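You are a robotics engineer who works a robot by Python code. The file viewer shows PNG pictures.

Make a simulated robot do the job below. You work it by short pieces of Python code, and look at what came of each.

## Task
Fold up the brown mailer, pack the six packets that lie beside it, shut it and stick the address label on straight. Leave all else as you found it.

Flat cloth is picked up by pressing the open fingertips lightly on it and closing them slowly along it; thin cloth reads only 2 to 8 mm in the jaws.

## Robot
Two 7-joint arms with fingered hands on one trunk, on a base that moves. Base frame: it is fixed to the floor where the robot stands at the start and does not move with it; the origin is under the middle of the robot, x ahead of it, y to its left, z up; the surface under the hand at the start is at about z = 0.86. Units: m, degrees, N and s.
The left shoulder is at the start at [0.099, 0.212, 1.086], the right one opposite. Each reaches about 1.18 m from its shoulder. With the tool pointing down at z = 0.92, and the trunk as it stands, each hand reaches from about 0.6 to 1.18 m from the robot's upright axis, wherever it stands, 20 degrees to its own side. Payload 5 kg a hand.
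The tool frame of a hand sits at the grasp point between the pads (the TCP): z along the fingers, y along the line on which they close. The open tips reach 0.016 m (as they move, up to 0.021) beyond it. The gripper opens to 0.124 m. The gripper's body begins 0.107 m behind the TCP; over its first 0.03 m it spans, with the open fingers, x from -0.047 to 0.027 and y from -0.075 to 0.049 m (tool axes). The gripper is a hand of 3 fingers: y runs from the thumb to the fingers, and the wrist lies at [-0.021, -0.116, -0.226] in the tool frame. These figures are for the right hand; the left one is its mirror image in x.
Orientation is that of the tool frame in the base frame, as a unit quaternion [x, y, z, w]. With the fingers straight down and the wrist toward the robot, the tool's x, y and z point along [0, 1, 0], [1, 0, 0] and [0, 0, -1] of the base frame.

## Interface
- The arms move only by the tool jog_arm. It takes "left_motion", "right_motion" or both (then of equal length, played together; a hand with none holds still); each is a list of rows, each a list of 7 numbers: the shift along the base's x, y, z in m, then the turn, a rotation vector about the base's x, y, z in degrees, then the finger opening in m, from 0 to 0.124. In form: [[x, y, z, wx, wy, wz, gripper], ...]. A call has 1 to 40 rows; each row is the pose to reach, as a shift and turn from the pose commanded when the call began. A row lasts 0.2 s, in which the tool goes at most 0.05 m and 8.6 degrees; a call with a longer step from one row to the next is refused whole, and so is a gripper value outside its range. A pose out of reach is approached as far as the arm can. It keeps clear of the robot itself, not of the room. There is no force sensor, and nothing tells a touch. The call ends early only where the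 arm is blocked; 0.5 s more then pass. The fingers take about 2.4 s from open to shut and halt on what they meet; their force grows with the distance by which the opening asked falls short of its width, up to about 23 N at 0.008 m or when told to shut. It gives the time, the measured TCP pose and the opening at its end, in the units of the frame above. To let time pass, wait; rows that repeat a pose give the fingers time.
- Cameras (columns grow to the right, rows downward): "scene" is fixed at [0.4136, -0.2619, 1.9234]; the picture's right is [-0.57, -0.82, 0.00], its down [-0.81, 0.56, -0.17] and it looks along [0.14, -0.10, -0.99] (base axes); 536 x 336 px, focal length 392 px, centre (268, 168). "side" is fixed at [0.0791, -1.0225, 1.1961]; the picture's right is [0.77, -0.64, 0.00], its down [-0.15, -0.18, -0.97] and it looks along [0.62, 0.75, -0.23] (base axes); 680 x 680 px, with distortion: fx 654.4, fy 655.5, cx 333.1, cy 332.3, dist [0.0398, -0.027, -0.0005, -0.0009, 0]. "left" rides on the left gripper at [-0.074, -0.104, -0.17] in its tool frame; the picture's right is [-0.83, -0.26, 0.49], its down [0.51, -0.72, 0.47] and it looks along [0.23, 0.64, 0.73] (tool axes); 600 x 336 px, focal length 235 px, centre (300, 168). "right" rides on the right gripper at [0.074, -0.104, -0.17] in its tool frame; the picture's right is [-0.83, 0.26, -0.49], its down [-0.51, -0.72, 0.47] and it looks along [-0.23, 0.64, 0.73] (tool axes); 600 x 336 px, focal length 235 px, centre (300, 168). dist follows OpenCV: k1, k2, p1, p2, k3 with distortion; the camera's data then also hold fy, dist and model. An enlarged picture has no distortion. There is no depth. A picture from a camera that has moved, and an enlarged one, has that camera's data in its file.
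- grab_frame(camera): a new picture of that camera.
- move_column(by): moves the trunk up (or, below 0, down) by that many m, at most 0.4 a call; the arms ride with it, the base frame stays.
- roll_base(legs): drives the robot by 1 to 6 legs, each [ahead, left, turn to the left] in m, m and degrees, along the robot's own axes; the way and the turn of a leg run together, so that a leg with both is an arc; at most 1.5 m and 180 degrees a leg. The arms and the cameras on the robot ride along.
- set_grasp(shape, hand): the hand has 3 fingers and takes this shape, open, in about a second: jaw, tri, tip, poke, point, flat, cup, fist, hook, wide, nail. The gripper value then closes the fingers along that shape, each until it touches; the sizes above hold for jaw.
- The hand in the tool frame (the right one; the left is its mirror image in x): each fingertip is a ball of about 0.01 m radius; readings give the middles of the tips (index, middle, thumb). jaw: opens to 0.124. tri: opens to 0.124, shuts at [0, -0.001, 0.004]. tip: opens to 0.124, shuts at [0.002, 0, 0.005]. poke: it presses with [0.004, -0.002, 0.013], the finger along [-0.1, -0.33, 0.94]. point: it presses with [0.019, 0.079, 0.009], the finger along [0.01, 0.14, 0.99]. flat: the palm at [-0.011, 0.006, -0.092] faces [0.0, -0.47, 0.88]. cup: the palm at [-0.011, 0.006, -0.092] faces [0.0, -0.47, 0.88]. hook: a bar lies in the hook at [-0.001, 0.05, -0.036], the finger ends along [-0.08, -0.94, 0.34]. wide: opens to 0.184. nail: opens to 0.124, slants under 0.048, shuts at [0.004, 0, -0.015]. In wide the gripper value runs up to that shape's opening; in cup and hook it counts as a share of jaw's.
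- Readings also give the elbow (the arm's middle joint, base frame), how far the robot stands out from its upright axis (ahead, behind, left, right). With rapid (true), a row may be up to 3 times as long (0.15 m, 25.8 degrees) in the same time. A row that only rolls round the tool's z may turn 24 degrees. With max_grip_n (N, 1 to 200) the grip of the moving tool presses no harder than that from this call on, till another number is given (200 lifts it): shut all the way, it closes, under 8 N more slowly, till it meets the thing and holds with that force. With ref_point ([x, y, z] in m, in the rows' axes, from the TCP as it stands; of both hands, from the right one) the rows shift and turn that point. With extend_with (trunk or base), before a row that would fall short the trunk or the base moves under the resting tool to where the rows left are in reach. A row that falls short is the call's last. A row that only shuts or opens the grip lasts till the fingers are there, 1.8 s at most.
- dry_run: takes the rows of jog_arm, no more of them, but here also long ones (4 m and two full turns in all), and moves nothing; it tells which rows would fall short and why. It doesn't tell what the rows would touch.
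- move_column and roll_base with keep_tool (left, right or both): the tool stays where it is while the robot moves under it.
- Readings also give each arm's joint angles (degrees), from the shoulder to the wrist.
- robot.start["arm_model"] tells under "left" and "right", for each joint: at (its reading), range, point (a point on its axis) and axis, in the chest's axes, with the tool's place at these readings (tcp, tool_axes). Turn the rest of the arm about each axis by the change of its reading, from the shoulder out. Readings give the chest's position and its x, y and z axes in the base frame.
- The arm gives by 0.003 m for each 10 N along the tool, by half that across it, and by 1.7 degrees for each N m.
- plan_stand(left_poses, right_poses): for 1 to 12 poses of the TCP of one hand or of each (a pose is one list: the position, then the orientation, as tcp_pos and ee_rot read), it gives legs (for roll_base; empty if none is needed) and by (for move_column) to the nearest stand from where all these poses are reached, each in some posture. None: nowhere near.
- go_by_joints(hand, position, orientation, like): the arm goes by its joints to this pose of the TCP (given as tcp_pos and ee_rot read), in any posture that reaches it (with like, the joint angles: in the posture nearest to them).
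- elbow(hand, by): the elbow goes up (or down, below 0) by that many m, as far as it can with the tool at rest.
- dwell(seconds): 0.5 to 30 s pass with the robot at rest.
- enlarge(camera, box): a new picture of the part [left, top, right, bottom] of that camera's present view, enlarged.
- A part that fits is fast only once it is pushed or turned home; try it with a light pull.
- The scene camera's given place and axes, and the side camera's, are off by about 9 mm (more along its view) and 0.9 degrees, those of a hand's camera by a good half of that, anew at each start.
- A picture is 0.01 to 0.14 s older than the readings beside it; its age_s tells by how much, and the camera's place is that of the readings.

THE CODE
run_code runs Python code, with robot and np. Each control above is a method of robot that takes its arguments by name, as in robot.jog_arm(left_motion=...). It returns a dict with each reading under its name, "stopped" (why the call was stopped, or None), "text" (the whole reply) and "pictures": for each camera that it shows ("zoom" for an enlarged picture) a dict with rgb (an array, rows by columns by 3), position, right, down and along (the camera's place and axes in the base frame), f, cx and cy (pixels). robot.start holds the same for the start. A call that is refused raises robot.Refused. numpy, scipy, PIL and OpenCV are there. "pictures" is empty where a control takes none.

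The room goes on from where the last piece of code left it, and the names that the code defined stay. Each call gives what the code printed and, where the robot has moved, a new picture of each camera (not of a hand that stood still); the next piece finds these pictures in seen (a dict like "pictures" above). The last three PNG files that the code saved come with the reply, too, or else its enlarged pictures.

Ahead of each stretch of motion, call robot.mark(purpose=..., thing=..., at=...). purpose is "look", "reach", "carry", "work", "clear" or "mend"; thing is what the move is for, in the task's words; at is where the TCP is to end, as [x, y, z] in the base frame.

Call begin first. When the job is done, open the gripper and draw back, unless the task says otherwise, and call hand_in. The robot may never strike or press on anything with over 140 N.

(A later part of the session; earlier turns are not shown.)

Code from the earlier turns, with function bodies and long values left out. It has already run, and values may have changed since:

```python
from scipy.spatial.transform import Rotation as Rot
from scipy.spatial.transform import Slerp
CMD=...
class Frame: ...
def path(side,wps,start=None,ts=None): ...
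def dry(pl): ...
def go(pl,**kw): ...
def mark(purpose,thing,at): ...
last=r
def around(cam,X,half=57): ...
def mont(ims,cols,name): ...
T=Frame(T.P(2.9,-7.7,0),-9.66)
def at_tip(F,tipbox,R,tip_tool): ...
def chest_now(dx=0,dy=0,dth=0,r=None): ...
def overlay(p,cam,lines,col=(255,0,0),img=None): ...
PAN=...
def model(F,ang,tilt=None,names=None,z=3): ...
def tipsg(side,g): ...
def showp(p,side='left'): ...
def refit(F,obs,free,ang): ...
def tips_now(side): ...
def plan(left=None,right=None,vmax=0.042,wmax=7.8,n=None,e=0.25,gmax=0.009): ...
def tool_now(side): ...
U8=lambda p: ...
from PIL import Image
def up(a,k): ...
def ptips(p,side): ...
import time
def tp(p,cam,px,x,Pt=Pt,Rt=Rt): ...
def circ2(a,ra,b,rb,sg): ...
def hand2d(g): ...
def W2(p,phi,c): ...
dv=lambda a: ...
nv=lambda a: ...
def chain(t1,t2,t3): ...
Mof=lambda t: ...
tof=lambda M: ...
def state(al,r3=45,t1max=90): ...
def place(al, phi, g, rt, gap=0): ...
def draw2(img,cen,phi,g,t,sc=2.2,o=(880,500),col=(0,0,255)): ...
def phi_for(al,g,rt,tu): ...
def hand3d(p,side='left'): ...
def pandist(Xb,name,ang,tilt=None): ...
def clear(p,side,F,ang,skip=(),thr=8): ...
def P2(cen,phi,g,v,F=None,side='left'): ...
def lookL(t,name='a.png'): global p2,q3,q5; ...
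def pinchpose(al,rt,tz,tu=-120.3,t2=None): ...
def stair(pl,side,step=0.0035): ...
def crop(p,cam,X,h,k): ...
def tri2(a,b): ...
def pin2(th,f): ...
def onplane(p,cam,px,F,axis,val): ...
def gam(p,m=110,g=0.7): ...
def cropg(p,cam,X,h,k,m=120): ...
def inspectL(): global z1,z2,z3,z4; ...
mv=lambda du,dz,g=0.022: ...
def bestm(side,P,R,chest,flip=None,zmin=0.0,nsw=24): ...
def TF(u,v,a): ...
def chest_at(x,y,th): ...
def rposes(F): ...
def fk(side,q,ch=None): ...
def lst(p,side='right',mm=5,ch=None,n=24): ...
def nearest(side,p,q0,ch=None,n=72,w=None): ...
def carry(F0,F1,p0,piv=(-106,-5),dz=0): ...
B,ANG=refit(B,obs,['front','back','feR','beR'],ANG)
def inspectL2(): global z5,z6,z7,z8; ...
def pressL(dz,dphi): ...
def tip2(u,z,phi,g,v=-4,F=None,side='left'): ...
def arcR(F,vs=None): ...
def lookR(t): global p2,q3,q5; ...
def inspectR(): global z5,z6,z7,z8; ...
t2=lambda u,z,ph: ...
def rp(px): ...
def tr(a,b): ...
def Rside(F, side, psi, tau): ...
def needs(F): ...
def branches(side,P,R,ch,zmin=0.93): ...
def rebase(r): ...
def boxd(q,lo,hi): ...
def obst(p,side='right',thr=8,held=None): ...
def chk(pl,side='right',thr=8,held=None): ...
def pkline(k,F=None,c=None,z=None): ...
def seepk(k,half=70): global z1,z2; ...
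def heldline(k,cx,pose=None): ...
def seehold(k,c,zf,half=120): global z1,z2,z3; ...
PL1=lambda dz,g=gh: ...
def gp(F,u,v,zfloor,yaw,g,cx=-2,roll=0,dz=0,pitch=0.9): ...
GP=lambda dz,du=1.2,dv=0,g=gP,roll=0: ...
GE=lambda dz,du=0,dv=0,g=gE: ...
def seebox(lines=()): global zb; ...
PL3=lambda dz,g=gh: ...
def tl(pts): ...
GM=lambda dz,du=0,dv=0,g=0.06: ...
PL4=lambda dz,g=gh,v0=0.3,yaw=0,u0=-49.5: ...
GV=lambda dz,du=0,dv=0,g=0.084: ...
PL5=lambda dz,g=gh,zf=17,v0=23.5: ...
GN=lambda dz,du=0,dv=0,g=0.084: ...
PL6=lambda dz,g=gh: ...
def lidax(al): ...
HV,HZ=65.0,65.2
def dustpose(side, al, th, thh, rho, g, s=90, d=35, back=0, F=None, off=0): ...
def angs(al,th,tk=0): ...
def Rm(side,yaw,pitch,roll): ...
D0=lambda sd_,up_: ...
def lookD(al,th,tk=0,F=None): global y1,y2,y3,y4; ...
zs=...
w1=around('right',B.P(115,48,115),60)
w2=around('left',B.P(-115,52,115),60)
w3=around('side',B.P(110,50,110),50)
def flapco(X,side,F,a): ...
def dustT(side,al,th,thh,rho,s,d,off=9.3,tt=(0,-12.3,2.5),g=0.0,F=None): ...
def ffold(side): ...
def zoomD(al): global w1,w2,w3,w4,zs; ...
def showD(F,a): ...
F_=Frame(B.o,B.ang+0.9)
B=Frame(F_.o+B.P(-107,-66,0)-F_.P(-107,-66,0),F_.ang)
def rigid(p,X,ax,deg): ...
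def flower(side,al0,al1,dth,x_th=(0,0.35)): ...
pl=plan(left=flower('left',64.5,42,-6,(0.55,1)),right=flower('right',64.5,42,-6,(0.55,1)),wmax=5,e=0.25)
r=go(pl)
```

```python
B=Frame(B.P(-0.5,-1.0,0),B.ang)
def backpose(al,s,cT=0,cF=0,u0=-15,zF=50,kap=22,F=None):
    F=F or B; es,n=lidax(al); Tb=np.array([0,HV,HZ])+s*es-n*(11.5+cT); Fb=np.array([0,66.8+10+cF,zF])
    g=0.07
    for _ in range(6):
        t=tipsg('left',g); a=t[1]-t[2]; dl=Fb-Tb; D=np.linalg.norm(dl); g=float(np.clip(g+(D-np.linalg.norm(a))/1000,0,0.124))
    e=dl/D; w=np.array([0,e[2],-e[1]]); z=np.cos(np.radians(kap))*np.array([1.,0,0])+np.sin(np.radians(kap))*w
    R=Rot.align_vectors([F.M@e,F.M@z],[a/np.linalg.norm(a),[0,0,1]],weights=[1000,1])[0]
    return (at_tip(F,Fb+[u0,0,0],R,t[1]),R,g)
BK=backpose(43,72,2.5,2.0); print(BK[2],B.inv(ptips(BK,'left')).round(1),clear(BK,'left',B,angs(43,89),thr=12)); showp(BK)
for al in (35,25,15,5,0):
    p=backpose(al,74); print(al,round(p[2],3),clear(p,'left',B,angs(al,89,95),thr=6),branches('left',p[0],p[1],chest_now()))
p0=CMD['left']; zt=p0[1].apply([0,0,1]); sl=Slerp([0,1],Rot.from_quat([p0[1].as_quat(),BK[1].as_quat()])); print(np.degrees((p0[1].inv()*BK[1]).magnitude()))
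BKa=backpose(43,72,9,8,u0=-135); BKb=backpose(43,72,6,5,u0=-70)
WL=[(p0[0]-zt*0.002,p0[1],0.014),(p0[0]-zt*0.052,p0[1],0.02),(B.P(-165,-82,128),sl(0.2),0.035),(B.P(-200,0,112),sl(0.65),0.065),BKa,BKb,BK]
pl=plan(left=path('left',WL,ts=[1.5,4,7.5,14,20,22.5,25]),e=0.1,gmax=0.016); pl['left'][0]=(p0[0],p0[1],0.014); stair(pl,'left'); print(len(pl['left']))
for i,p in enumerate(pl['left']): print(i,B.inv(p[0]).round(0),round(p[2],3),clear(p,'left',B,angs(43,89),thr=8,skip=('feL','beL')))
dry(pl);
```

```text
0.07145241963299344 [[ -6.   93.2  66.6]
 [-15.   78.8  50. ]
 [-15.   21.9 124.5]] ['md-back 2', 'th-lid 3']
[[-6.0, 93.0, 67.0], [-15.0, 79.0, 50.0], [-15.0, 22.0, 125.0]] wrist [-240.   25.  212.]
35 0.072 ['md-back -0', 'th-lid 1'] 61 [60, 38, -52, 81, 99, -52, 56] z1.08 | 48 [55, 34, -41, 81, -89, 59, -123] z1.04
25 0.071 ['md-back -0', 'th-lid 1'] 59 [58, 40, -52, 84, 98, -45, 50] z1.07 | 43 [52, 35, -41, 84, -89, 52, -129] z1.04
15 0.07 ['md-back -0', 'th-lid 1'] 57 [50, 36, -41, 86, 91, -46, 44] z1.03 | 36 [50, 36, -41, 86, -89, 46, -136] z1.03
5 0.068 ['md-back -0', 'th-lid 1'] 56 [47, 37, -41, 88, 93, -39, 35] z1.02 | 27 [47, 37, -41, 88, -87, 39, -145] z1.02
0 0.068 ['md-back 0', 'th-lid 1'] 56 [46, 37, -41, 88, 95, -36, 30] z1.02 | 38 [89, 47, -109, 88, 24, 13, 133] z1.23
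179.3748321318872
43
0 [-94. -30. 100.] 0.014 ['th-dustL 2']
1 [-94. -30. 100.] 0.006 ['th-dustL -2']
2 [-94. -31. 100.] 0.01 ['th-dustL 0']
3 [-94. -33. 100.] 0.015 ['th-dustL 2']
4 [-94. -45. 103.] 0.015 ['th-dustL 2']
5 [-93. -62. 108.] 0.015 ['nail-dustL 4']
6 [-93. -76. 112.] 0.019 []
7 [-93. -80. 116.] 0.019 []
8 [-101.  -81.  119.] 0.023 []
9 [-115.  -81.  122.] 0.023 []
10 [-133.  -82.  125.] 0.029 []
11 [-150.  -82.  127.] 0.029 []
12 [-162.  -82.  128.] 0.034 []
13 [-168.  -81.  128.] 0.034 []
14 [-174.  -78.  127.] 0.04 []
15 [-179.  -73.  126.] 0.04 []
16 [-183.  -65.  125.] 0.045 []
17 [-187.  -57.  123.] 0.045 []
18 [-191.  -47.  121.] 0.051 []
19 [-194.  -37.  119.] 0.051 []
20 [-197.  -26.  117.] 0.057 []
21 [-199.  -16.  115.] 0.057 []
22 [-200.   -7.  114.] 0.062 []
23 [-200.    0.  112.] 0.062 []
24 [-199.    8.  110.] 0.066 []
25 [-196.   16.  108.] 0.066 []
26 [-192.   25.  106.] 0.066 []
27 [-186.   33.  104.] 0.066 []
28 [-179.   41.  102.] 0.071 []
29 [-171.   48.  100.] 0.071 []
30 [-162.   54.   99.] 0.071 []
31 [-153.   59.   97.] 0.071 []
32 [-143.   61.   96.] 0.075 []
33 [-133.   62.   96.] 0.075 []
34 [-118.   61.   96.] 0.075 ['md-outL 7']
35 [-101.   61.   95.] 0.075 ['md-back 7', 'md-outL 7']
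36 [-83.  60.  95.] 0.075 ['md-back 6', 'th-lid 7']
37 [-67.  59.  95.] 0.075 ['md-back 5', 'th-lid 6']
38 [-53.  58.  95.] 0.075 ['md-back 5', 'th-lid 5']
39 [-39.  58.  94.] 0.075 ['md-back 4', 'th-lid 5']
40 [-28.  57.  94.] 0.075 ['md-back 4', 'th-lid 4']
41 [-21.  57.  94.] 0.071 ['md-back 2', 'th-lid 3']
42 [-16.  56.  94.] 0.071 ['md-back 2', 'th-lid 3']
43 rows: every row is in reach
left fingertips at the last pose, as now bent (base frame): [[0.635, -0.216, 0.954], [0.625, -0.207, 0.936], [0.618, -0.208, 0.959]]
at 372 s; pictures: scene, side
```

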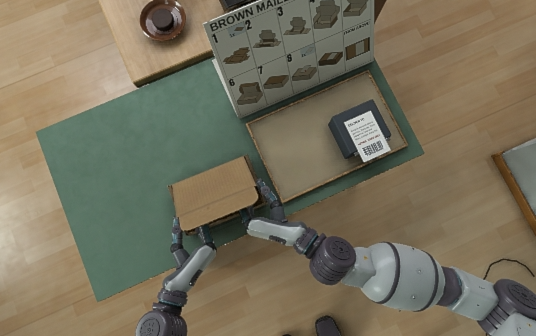

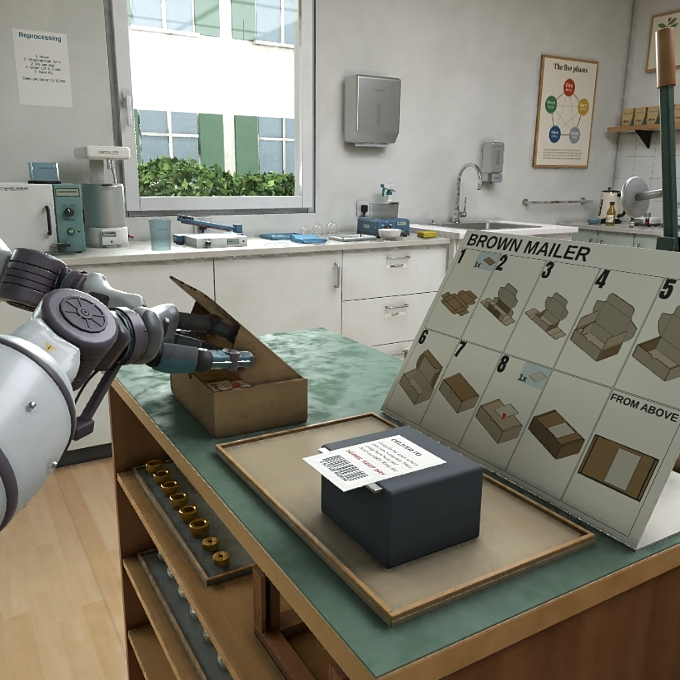

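```python
import linecache
ks=sorted([k for k in linecache.cache if k.startswith('code')],key=lambda s:int(''.join(c for c in s if c.isdigit()) or 0))
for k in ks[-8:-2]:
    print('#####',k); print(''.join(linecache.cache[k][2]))
print(ANG); print({k:v for k,v in PAN.items() if k in('lid','tuck','front','dustR')})
lookD(43,92,0)
a=robot.grab_frame(camera='scene')['pictures']['scene']; b=robot.grab_frame(camera='side')['pictures']['side']
Image.fromarray(up(U8(a),2)).save('b.png'); Image.fromarray(up(U8(b),1.3)).save('c.png')
```

```text
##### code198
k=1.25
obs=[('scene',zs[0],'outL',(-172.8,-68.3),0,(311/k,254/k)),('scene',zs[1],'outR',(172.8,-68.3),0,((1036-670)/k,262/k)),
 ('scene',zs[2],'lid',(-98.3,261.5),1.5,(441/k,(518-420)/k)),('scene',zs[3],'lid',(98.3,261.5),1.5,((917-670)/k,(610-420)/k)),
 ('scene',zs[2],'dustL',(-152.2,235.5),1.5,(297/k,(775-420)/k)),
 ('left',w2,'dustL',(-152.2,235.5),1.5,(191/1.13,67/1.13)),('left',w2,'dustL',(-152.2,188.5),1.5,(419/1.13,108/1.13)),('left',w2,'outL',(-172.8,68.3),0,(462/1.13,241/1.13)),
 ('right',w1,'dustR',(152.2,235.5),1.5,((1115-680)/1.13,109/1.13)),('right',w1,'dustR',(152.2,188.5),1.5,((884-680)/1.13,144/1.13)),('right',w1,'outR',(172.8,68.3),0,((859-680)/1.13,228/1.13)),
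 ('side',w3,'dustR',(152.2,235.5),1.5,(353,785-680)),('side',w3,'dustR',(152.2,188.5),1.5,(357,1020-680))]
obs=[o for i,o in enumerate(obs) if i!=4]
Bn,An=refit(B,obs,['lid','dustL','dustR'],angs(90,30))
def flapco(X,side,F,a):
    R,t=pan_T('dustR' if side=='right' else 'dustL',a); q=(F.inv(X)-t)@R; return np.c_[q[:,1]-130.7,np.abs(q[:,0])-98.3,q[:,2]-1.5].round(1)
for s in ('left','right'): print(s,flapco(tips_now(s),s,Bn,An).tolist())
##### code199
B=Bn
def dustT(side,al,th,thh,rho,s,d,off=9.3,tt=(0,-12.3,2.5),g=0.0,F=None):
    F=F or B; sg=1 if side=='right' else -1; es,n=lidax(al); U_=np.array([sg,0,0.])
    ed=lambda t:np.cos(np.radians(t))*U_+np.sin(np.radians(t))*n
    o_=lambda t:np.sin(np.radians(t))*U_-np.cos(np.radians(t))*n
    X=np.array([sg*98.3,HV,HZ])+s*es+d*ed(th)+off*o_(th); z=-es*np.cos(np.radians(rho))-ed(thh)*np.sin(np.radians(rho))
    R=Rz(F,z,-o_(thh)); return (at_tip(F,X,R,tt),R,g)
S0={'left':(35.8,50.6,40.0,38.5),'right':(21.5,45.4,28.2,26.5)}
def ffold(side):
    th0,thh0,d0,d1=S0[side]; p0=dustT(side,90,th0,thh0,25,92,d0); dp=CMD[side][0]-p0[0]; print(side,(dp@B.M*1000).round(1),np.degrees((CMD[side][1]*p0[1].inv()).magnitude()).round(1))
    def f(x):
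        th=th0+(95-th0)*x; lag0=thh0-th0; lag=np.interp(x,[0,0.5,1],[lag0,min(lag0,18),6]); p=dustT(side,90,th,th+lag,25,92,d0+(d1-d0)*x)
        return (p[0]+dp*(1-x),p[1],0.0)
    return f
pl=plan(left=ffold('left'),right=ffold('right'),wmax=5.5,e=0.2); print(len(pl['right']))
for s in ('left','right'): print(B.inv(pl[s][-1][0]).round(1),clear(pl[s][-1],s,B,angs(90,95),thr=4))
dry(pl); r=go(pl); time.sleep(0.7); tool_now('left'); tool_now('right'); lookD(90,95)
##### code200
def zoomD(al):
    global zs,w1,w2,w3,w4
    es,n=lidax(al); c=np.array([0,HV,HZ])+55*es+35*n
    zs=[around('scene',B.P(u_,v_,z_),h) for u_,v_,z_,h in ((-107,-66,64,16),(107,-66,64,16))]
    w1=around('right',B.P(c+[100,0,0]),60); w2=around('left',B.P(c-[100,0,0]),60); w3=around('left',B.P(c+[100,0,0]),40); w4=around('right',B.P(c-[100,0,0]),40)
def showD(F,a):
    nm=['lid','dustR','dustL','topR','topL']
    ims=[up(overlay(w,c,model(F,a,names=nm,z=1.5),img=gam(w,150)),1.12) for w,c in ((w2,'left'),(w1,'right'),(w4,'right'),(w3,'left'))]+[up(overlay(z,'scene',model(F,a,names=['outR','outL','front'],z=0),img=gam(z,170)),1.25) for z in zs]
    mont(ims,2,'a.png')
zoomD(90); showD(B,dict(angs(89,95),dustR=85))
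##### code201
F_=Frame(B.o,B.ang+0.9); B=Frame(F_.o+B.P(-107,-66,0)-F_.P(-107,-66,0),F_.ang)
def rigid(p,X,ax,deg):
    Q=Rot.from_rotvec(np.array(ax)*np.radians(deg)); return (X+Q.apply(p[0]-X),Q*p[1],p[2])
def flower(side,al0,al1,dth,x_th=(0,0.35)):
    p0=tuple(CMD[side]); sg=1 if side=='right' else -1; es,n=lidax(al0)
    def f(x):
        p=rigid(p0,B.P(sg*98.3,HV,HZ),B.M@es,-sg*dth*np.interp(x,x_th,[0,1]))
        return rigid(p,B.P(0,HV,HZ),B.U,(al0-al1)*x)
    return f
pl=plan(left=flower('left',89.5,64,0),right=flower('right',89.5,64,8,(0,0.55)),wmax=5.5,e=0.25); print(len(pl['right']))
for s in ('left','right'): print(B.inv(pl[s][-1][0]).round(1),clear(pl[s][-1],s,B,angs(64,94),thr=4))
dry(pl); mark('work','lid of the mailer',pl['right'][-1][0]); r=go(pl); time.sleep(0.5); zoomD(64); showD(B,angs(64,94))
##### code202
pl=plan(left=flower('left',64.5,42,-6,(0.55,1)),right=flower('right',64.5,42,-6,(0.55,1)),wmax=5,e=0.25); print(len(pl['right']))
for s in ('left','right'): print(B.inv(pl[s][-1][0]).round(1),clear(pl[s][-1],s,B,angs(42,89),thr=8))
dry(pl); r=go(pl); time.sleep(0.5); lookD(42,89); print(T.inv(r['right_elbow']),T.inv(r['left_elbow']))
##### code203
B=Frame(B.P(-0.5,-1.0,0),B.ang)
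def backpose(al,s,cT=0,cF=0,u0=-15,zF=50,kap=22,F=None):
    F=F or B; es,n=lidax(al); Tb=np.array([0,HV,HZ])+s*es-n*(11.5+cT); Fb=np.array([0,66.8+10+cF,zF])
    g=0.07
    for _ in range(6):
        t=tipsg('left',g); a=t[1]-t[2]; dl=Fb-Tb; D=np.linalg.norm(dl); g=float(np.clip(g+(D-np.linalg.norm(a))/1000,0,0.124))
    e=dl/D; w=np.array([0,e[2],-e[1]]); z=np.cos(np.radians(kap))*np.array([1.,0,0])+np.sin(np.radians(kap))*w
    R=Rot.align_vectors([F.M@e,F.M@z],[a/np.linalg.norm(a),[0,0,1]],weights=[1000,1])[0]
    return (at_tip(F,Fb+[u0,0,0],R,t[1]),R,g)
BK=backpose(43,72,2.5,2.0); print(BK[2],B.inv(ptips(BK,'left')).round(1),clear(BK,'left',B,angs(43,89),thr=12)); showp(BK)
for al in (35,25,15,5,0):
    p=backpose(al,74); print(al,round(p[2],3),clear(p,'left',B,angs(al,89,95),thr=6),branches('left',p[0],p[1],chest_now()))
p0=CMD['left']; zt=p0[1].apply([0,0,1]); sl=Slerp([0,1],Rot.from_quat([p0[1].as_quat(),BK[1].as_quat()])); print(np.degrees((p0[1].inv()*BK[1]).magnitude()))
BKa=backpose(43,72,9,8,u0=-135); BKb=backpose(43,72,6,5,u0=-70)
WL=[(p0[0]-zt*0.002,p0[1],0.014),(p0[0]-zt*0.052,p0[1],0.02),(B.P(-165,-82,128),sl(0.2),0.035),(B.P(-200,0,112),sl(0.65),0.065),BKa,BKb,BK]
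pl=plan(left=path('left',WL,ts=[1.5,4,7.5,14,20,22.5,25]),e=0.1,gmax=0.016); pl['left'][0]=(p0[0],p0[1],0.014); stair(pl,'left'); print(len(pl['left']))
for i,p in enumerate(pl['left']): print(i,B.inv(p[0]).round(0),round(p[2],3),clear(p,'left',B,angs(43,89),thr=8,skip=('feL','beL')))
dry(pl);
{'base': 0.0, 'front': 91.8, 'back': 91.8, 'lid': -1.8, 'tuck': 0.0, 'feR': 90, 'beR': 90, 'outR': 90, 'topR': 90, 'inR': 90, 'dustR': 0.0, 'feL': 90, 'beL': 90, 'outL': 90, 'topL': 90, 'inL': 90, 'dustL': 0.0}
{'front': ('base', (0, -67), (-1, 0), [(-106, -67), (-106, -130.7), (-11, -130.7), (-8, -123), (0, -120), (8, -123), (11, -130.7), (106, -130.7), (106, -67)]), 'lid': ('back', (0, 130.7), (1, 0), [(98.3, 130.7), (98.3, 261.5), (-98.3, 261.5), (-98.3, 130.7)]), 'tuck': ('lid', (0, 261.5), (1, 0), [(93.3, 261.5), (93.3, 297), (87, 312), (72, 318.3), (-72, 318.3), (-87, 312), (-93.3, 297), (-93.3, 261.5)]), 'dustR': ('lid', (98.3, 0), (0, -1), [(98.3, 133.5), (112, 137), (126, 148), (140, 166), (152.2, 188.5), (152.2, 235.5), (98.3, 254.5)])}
at 372 s; pictures: a.png, b.png, c.png
```

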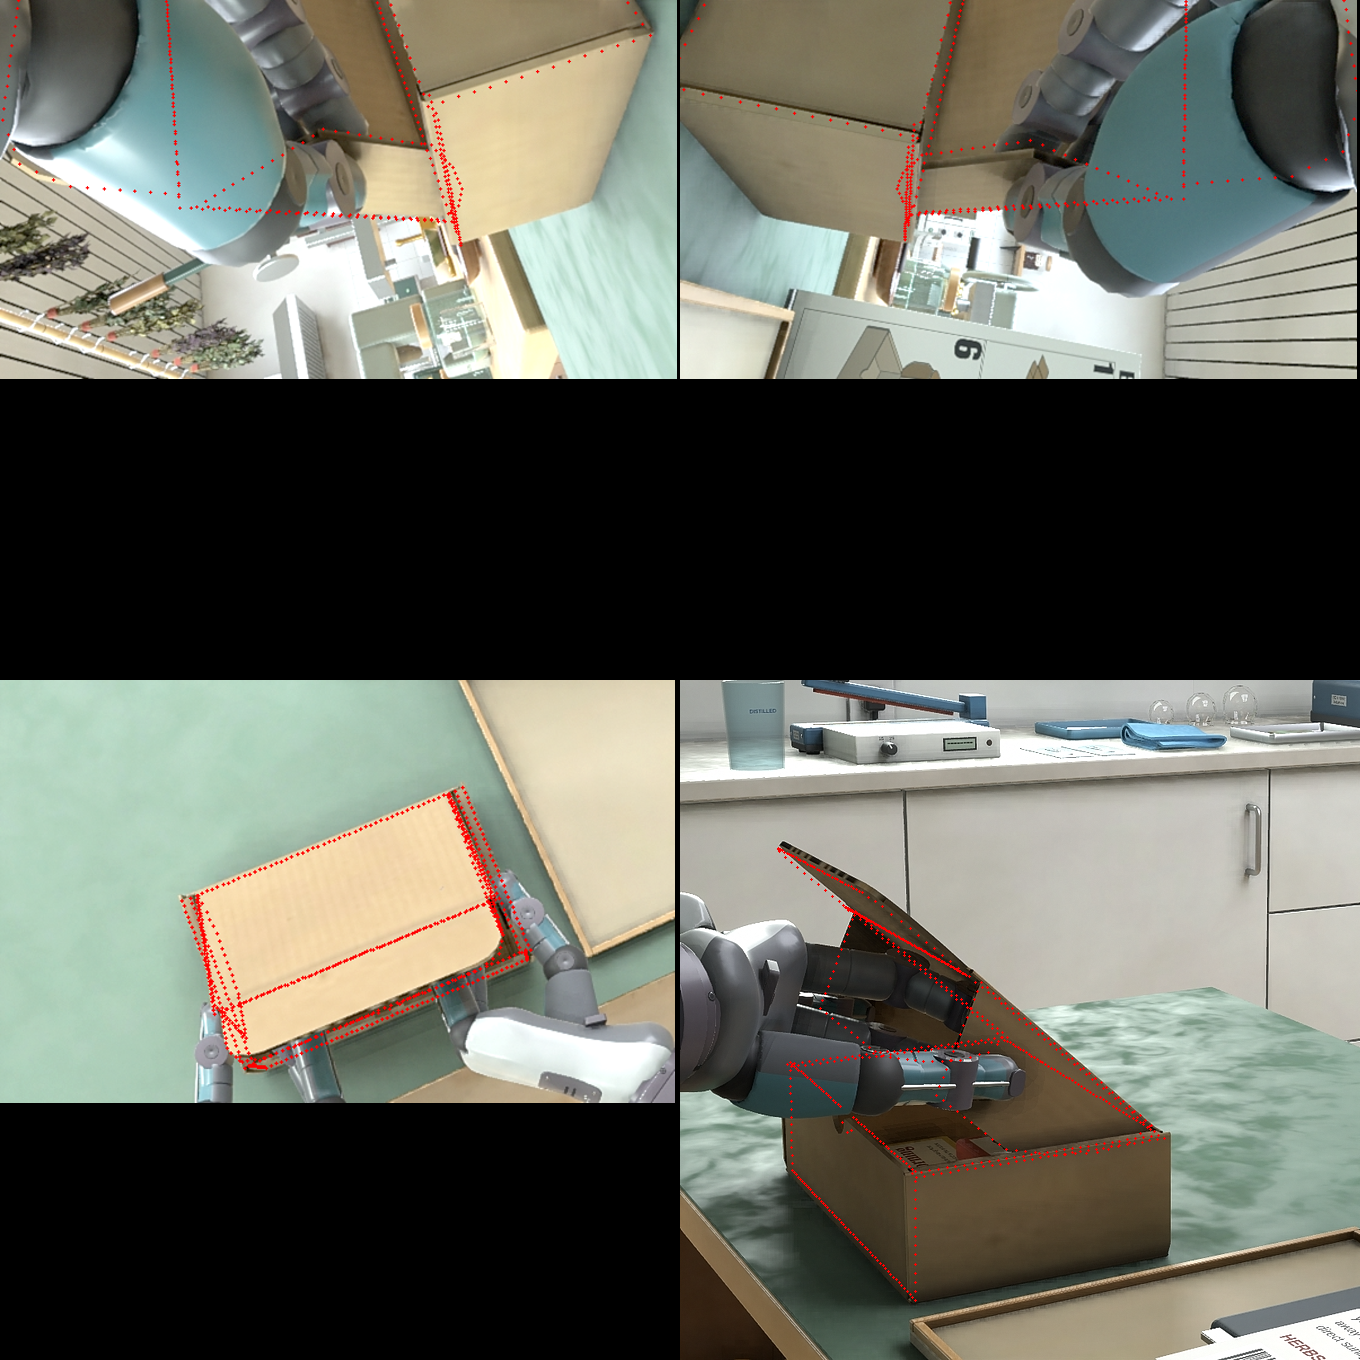

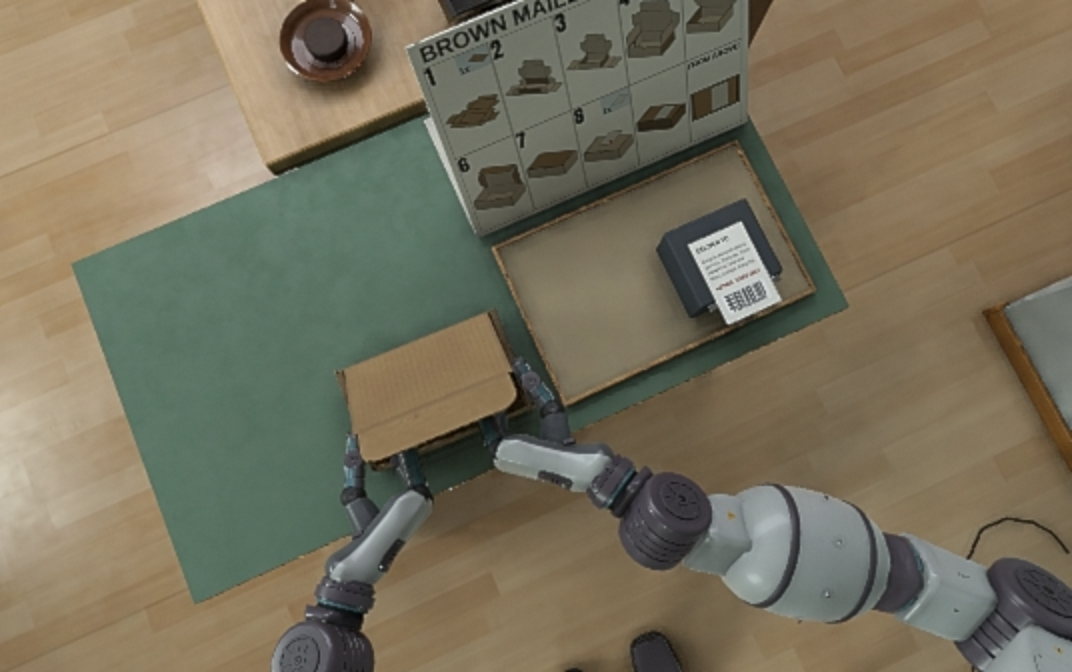

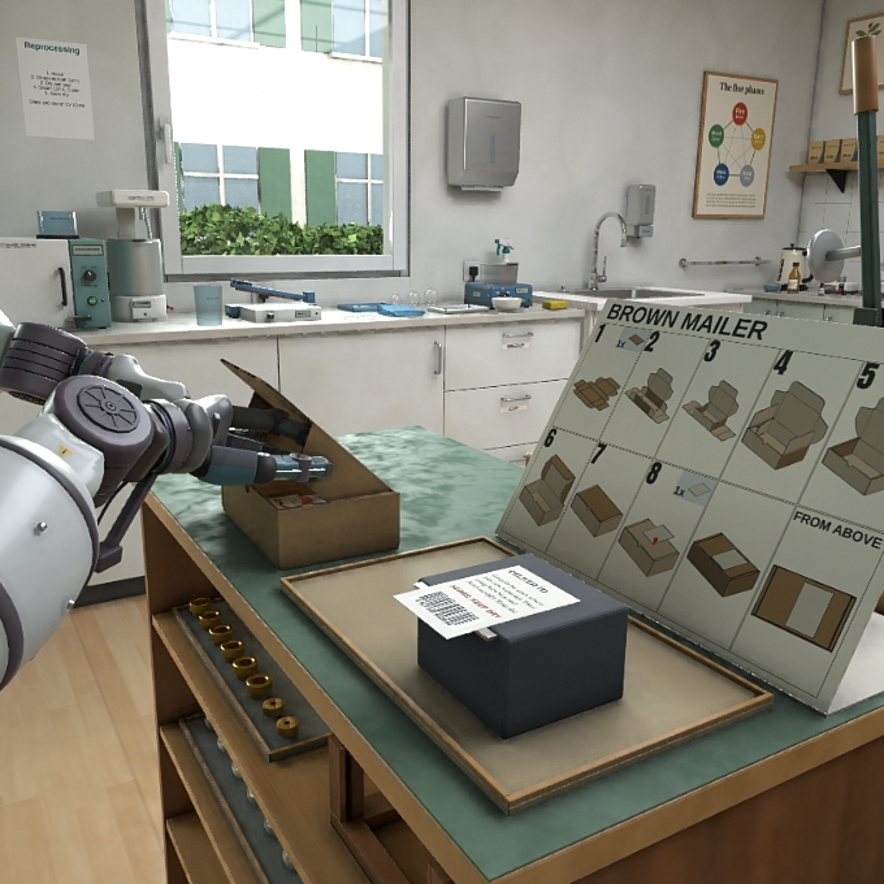

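```python
ch=chest_now(); q=np.array(last['left_joint angles'],float)
print([ (j['range']) for j in robot.start['arm_model']['left']['joints']] if 'joints' in robot.start['arm_model']['left'] else robot.start['arm_model']['left'])
for i,p in enumerate(pl['left']):
    s=nearest('left',p,q,ch)
    if s is None: print(i,'none'); continue
    q=s[1]
    if i%2==0: print(i,B.inv(p[0]).round(0),'z',(p[1].apply([0,0,1])@B.M).round(2),'y',(p[1].apply([0,1,0])@B.M).round(2),int(s[0]),q.round(0),'wr',B.inv(p[0]+p[1].apply([.021,-.116,-.226])).round(0),'el',B.inv(s[2]).round(0))
```

```text
{'at': [119.82, 14.78, -45.75, 93.76, 45.28, -115.17, 51.46], 'range': [[-66.0, 170.0], [-23.0, 147.0], [-147.0, 147.0], [2.0, 144.0], [-164.0, 164.0], [-115.0, 115.0], [-172.0, 172.0]], 'point': [[0.02, 0.1279, 0.0], [0.02, 0.2117, 0.0], [0.1404, 0.2483, 0.069], [0.4145, 0.3089, 0.255], [0.4098, 0.2164, 0.3676], [0.3368, 0.0038, 0.5668], [0.3894, 0.0038, 0.5508]], 'axis': [[0.0, -1.0, 0.0], [-0.4973, 0.0, 0.8676], [-0.8389, -0.2551, -0.4808], [0.5106, -0.6747, -0.5329], [0.2431, 0.7078, -0.6632], [-0.2267, -0.6233, -0.7484], [-0.957, -0.0003, 0.2901]], 'slides': [False, False, False, False, False, False, False], 'tcp': [0.5633, -0.0175, 0.4529], 'tool_axes': [[-0.0004, 1.0, -0.0002], [0.8076, 0.0004, 0.5897], [0.5897, 0.0, -0.8076]]}
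0 [-94. -30. 100.] z [-0.03  0.96 -0.29] y [1.   0.05 0.05] 25 [ 43.  56. -57. 118. -12. -17. -10.] wr [-204. -245.  180.] el [-532. -538.  237.]
2 [-94. -31. 100.] z [-0.03  0.96 -0.29] y [1.   0.05 0.05] 25 [ 43.  56. -57. 118. -12. -17. -10.] wr [-204. -246.  180.] el [-532. -538.  238.]
4 [-94. -45. 103.] z [-0.03  0.96 -0.29] y [1.   0.05 0.05] 23 [ 43.  58. -57. 120. -14. -18.  -8.] wr [-204. -260.  183.] el [-537. -545.  243.]
6 [-93. -76. 112.] z [-0.03  0.96 -0.29] y [1.   0.05 0.05] 19 [ 41.  60. -58. 125. -18. -21.  -4.] wr [-203. -291.  192.] el [-549. -559.  254.]
8 [-101.  -81.  119.] z [ 0.01  0.98 -0.19] y [ 1.   -0.02 -0.02] 19 [ 36.  61. -53. 125. -23. -16.  -8.] wr [-219. -297.  185.] el [-553. -579.  251.]
10 [-133.  -82.  125.] z [ 0.09  0.99 -0.04] y [ 0.98 -0.1  -0.15] 22 [ 25.  61. -39. 122. -15.  -3. -29.] wr [-265. -295.  172.] el [-554. -623.  238.]
12 [-162.  -82.  128.] z [0.19 0.98 0.1 ] y [ 0.95 -0.16 -0.28] 25 [ 17.  59. -28. 118. -38.  10. -20.] wr [-310. -288.  158.] el [-548. -655.  224.]
14 [-174.  -78.  127.] z [0.32 0.92 0.24] y [ 0.88 -0.19 -0.44] 30 [ 15.  57. -24. 113. -36.  21. -36.] wr [-341. -270.  142.] el [-539. -660.  210.]
16 [-183.  -65.  125.] z [0.47 0.81 0.35] y [ 0.78 -0.19 -0.6 ] 37 [ 18.  54. -23. 106. -39.  33. -47.] wr [-370. -239.  129.] el [-528. -647.  196.]
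18 [-191.  -47.  121.] z [0.61 0.67 0.42] y [ 0.66 -0.14 -0.73] 45 [ 23.  52. -23.  99. -43.  43. -59.] wr [-396. -198.  123.] el [-516. -620.  185.]
20 [-197.  -26.  117.] z [0.74 0.51 0.44] y [ 0.54 -0.06 -0.84] 52 [ 29.  50. -25.  91. -47.  52. -70.] wr [-418. -153.  122.] el [-505. -583.  181.]
22 [-200.   -7.  114.] z [0.85 0.34 0.41] y [ 0.41  0.06 -0.91] 54 [ 36.  48. -27.  84. -51.  60. -82.] wr [-433. -109.  129.] el [-494. -545.  183.]
24 [-199.    8.  110.] z [0.93 0.17 0.34] y [ 0.31  0.18 -0.94] 49 [ 41.  46. -30.  79. -56.  65. -93.] wr [-439.  -73.  140.] el [-485. -511.  190.]
26 [-192.   25.  106.] z [0.97 0.04 0.24] y [ 0.22  0.3  -0.93] 46 [  47.   45.  -33.   74.  -60.   69. -102.] wr [-434.  -38.  154.] el [-474. -478.  198.]
28 [-179.   41.  102.] z [ 0.99 -0.09  0.12] y [ 0.14  0.43 -0.89] 44 [  52.   43.  -36.   71.  -65.   70. -111.] wr [-420.   -7.  170.] el [-462. -447.  209.]
30 [-162.   54.   99.] z [ 0.98 -0.2  -0.02] y [ 0.09  0.55 -0.83] 44 [  56.   41.  -39.   69.  -70.   70. -120.] wr [-398.   17.  188.] el [-451. -422.  219.]
32 [-143.   61.   96.] z [ 0.94 -0.28 -0.18] y [ 0.06  0.67 -0.74] 45 [  59.   40.  -42.   70.  -75.   69. -127.] wr [-370.   31.  209.] el [-443. -405.  227.]
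34 [-118.   61.   96.] z [ 0.93 -0.3  -0.23] y [ 0.05  0.71 -0.7 ] 44 [  60.   40.  -44.   72.  -77.   67. -127.] wr [-342.   32.  215.] el [-439. -400.  229.]
36 [-83.  60.  95.] z [ 0.93 -0.29 -0.23] y [ 0.05  0.71 -0.7 ] 47 [  61.   39.  -47.   74.  -78.   64. -125.] wr [-306.   30.  215.] el [-433. -394.  228.]
38 [-53.  58.  95.] z [ 0.93 -0.29 -0.23] y [ 0.05  0.72 -0.7 ] 49 [  61.   38.  -49.   76.  -79.   61. -123.] wr [-276.   28.  214.] el [-427. -388.  228.]
40 [-28.  57.  94.] z [ 0.93 -0.29 -0.23] y [ 0.05  0.72 -0.69] 51 [  62.   37.  -51.   77.  -79.   59. -121.] wr [-252.   26.  213.] el [-421. -383.  228.]
42 [-16.  56.  94.] z [ 0.93 -0.29 -0.24] y [ 0.05  0.72 -0.69] 51 [  62.   37.  -52.   78.  -80.   58. -120.] wr [-240.   25.  212.] el [-418. -380.  228.]
at 372 s; pictures: none, as the robot has not moved
```

```python
p0=CMD['left']; zt=p0[1].apply([0,0,1])
BKb=backpose(43,72,7,6,u0=-60)
WL=[(p0[0]-zt*0.003,p0[1],0.016),(p0[0]-zt*0.052,p0[1],0.02),(B.P(-165,-82,128),sl(0.2),0.035),(B.P(-200,0,112),sl(0.65),0.065),BKa,BKb]
pl=plan(left=path('left',WL,ts=[0.8,3.6,7.2,13.7,19.7,22.2]),e=0.08,gmax=0.016)
L=pl['left']; L[0]=(p0[0],p0[1],0.016)
pl['left']=[(p[0],p[1],max(p[2],0.016)) for p in L]; stair(pl,'left'); print(len(pl['left']))
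for i,p in enumerate(pl['left']):
    c=clear(p,'left',B,angs(43,89),thr=7,skip=('feL','beL'))
    if i<8 or c: print(i,B.inv(p[0]).round(0),round(p[2],3),c)
r_=dry(pl)
```

```text
38
0 [-94. -30. 100.] 0.016 ['th-dustL 3']
1 [-94. -32. 100.] 0.016 ['th-dustL 3']
2 [-94. -39. 102.] 0.016 ['th-dustL 3']
3 [-93. -51. 105.] 0.016 ['th-dustL 3']
4 [-93. -65. 109.] 0.016 ['nail-dustL 7']
5 [-93. -76. 112.] 0.016 []
6 [-93. -80. 115.] 0.021 []
7 [-100.  -81.  118.] 0.021 []
34 [-107.   62.   95.] 0.075 ['md-outL 6']
35 [-86.  61.  95.] 0.075 ['md-back 7']
36 [-70.  61.  95.] 0.075 ['md-back 6']
37 [-61.  60.  95.] 0.075 ['md-back 6']
38 rows: every row is in reach
left fingertips at the last pose, as now bent (base frame): [[0.647, -0.173, 0.955], [0.637, -0.163, 0.937], [0.63, -0.165, 0.961]]
at 372 s; pictures: scene, side
```

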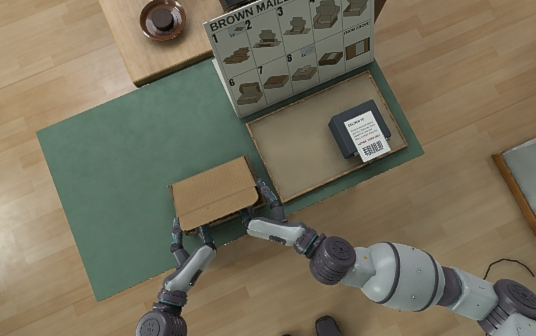

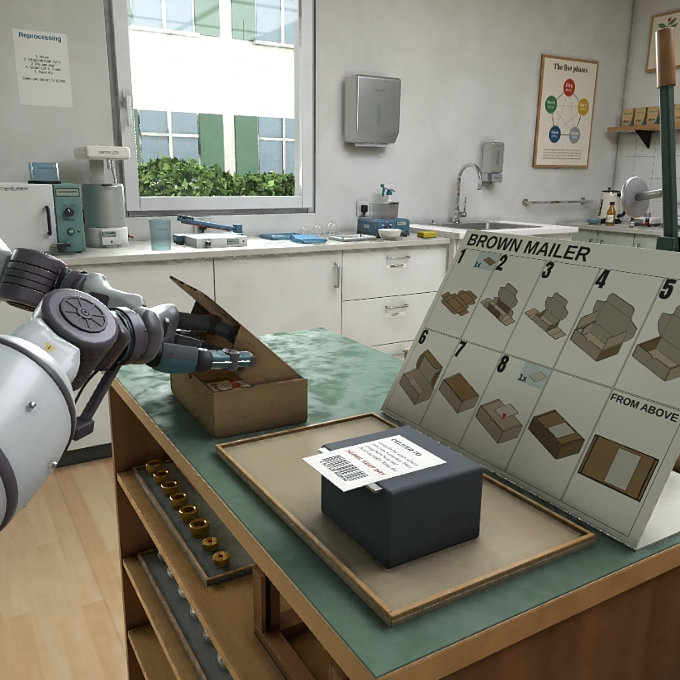

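```python
mark('reach','back wall and lid of the mailer',BK[0]); r=go(pl); time.sleep(0.4); tool_now('left')
y1=around('left',B.P(-60,50,80),110); y2=around('scene',B.P(-30,30,90),70); y3=around('right',B.P(-60,20,90),110); y4=around('side',B.P(30,20,110),120)
a=angs(43,90,0); nm=['lid','dustR','dustL','tuck','topR','topL','front','back']
mont([up(overlay(y1,'left',model(B,a,names=nm),img=gam(y1,190)),1.13),up(overlay(y3,'right',model(B,a,names=nm),img=gam(y3,170)),1.13),up(overlay(y2,'scene',model(B,a,names=nm),img=gam(y2,170)),1.26),overlay(y4,'side',model(B,a,names=nm))],2,'a.png')
```

```text
t 380.7 stopped None
  left tcp [-60.2  60.   96.5] err [ 1.  -0.1  1.2] [-0.   0.1  0.1] g 0.0724 q [57.0, 34.3, -38.8, 75.3, -85.8, 67.6, -122.1]
     tips(box) [[-49.6, 97.7, 68.6], [-59.2, 81.7, 52.4], [-59.3, 25.2, 129.3]] tool [[-9.3, 46.9, 5.3], [15.4, 46.4, 4.9], [-0.2, -47.7, 3.4]]
  right tcp [ 93.7 -22.8 110.2] err [-0.5  0.6  3.4] [0.3 0.2 0.1] g 0.0015 q [31.6, 35.3, -43.6, 119.4, -12.3, -31.3, -22.0]
     tips(box) [[89.5, -24.0, 96.2], [87.1, -12.4, 125.2], [105.9, -22.0, 106.1]] tool [[14.4, 1.3, 2.6], [-15.4, 10.8, 4.8], [0.9, -12.5, 3.1]]
[[-9.0, 47.0, 5.0], [15.0, 46.0, 6.0], [-0.0, -49.0, 3.0]] 0.075 [[-51.0, 98.0, 68.0], [-59.0, 82.0, 52.0], [-61.0, 25.0, 129.0]]
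at 381 s; pictures: scene, left, side, a.png
```

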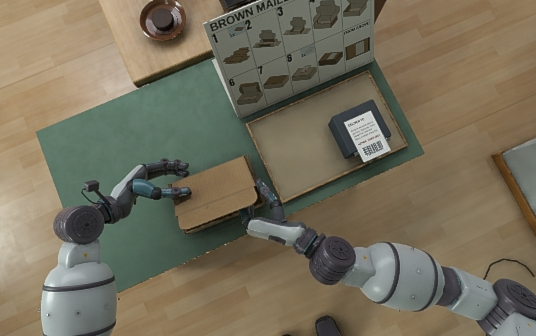

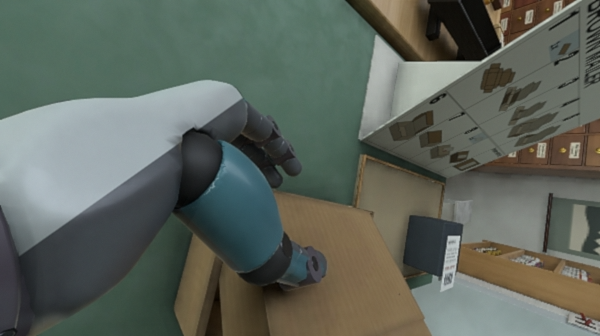

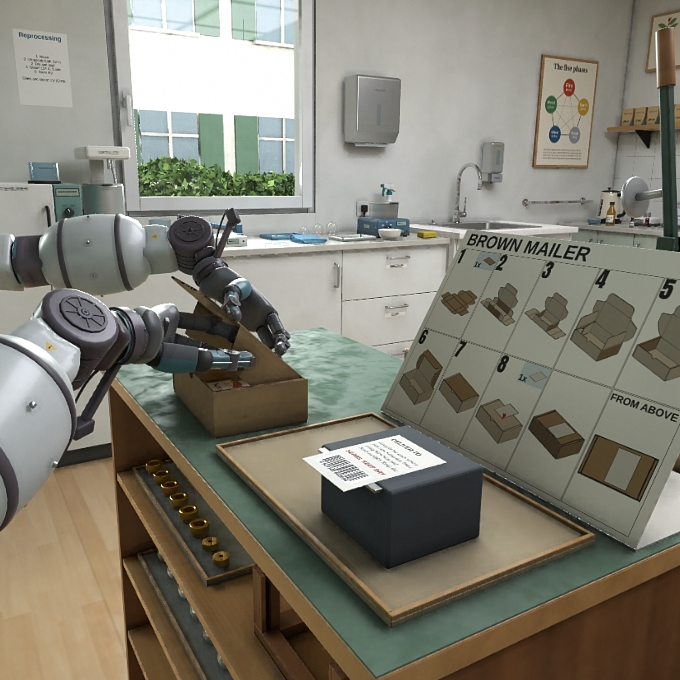

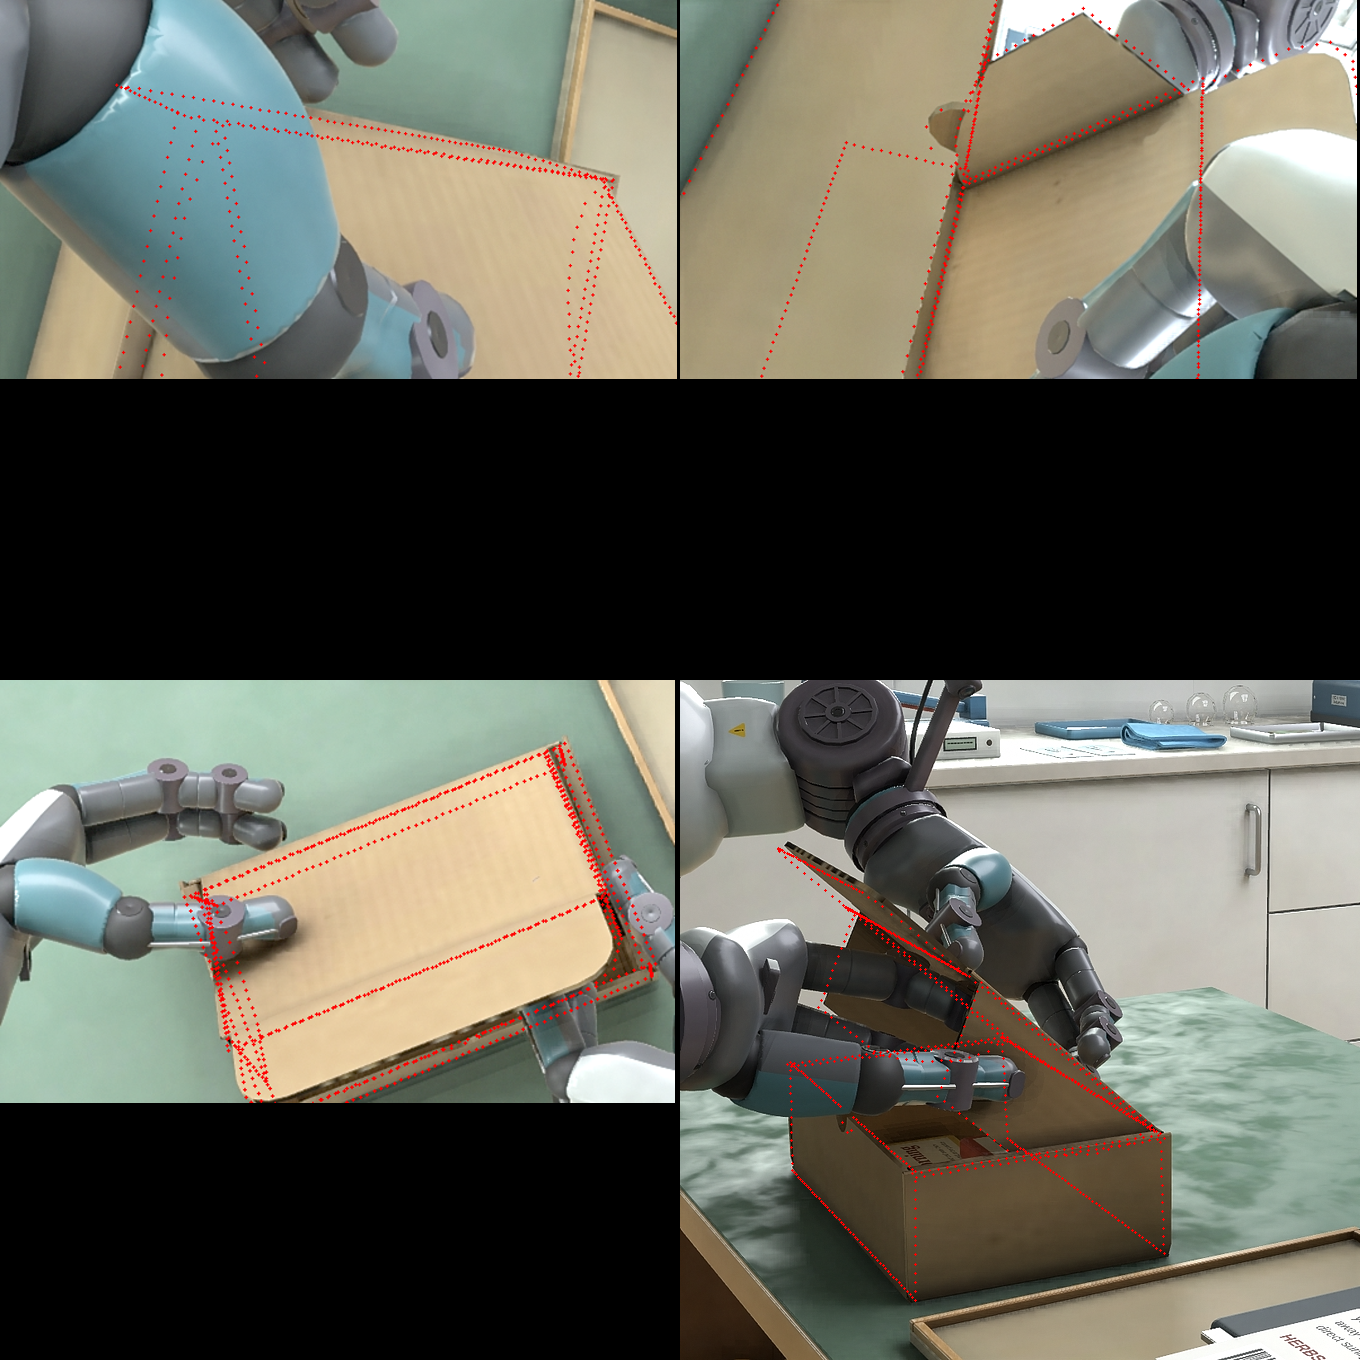

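```python
zs=[around('scene',B.P(u_,v_,z_),h) for u_,v_,z_,h in ((-107,66,64,16),(107,66,64,16),(107,-66,64,16),(-90,-55,175,30))]
w1=around('left',B.P(107,66,64),35); w2=around('left',B.P(-107,30,40),60)
a=angs(43.5,91,0); nm=['lid','tuck','outR','outL','front','back']
mont([up(overlay(z,'scene',model(B,a,names=nm,z=0),img=gam(z,170)),1.25) for z in zs]+[up(overlay(w,'left',model(B,a,names=nm,z=0),img=gam(w,190)),1.1) for w in (w1,w2)],2,'a.png')
```

```text
at 381 s; pictures: a.png
```

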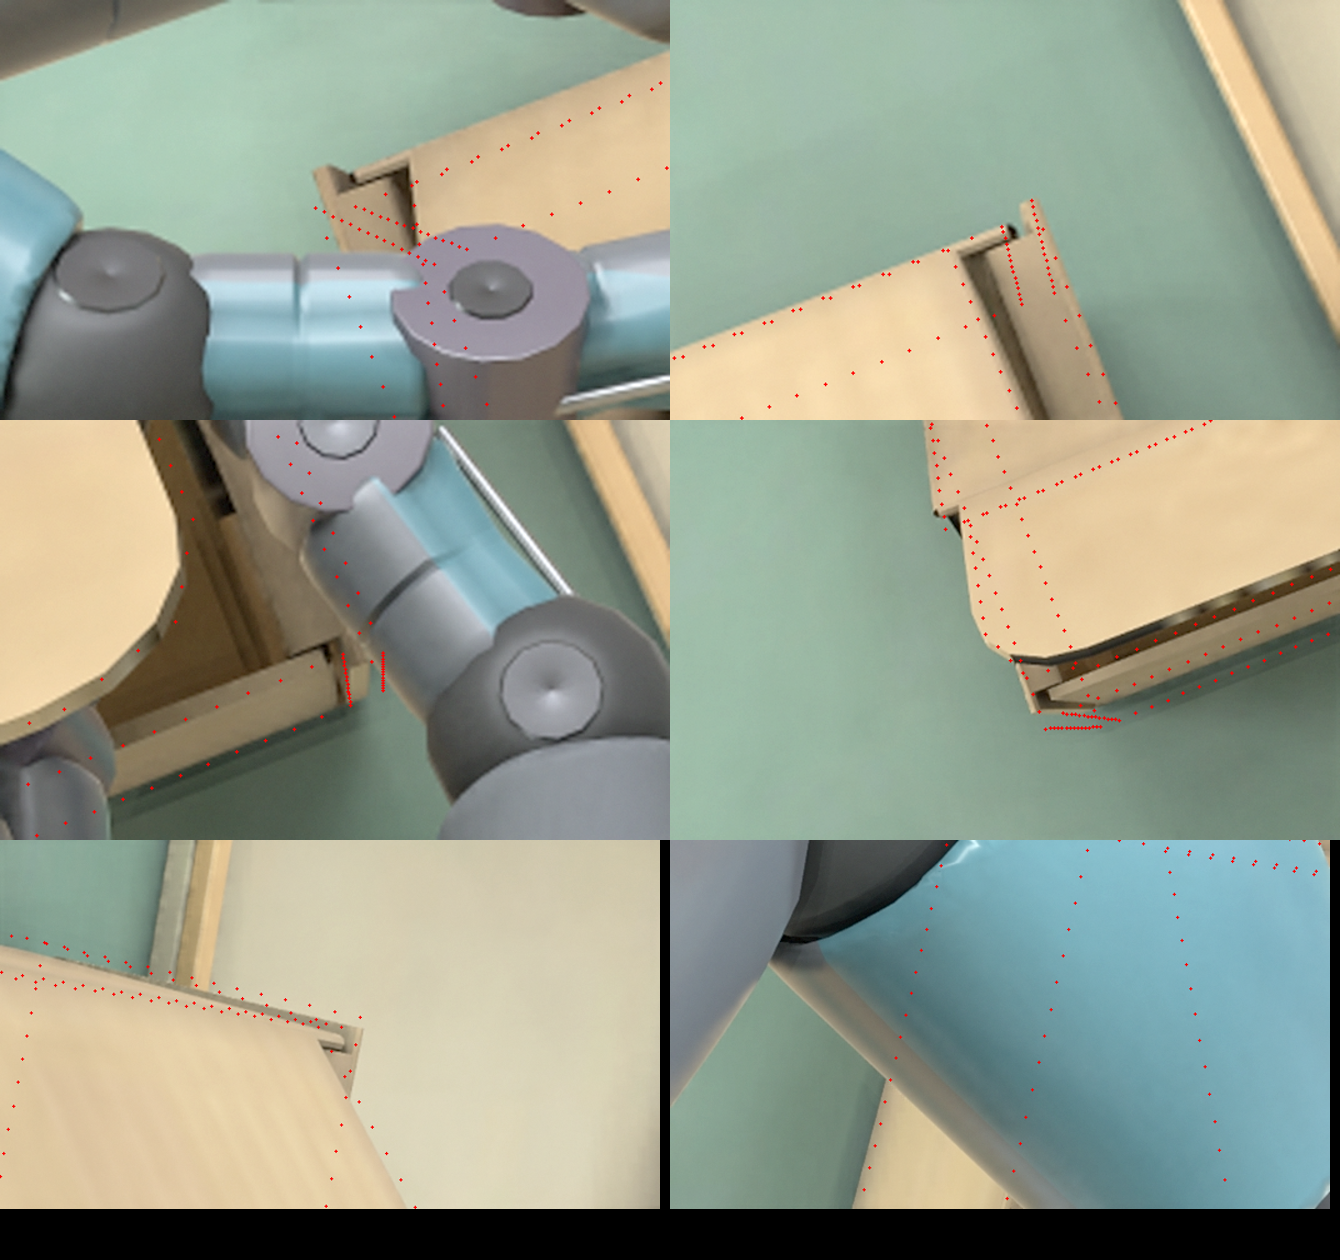

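```python
k=1.25
obs=[('scene',zs[0],'outL',(-172.8,68.3),0,(313/k,171/k)),('scene',zs[1],'outR',(172.8,68.3),0,((1037-670)/k,200/k)),
 ('scene',zs[2],'outR',(172.8,-68.3),0,(371/k,(660-420)/k)),('scene',zs[3],'outL',(-172.8,-68.3),0,((1031-670)/k,(712-420)/k)),
 ('scene',zs[3],'lid',(-98.3,261.5),0,((934-670)/k,(513-420)/k)),('left',w1,'outR',(172.8,68.3),0,(364/1.1,(1028-840)/1.1))]
Bn,An=refit(B,obs,['lid'],angs(43.5,91))
print(180-An['lid']-91.8, Bn.inv(tips_now('left')).round(1))
y2=around('scene',B.P(0,10,90),62); y4=around('side',B.P(30,10,120),110); y3=around('right',B.P(-40,-20,130),110)
a=angs(43.5,91,0); nm=['lid','dustR','dustL','tuck','outR','outL','front','back']
mont([up(overlay(y2,'scene',model(Bn,a,names=nm,z=0),img=gam(y2,170)),1.26),overlay(y4,'side',model(Bn,a,names=nm,z=0)),up(overlay(y3,'right',model(Bn,a,names=nm,z=0),img=gam(y3,170)),1.13)],2,'a.png')
```

```text
{'lid': 44.8} tilt [-0.4  2.   0.   0.  -0.  -1.3] res [-0.   0.   0.6  0.1 -0.1  0.4 -0.   0.2  0.  -0.  -0.  -0.9]
at T [398.8 124.7   0. ] -3.1
43.419148811022055 [[-52.8  94.7  67.7]
 [-60.5  78.6  51.7]
 [-60.8  21.1 128.7]]
at 381 s; pictures: scene, side, a.png
```

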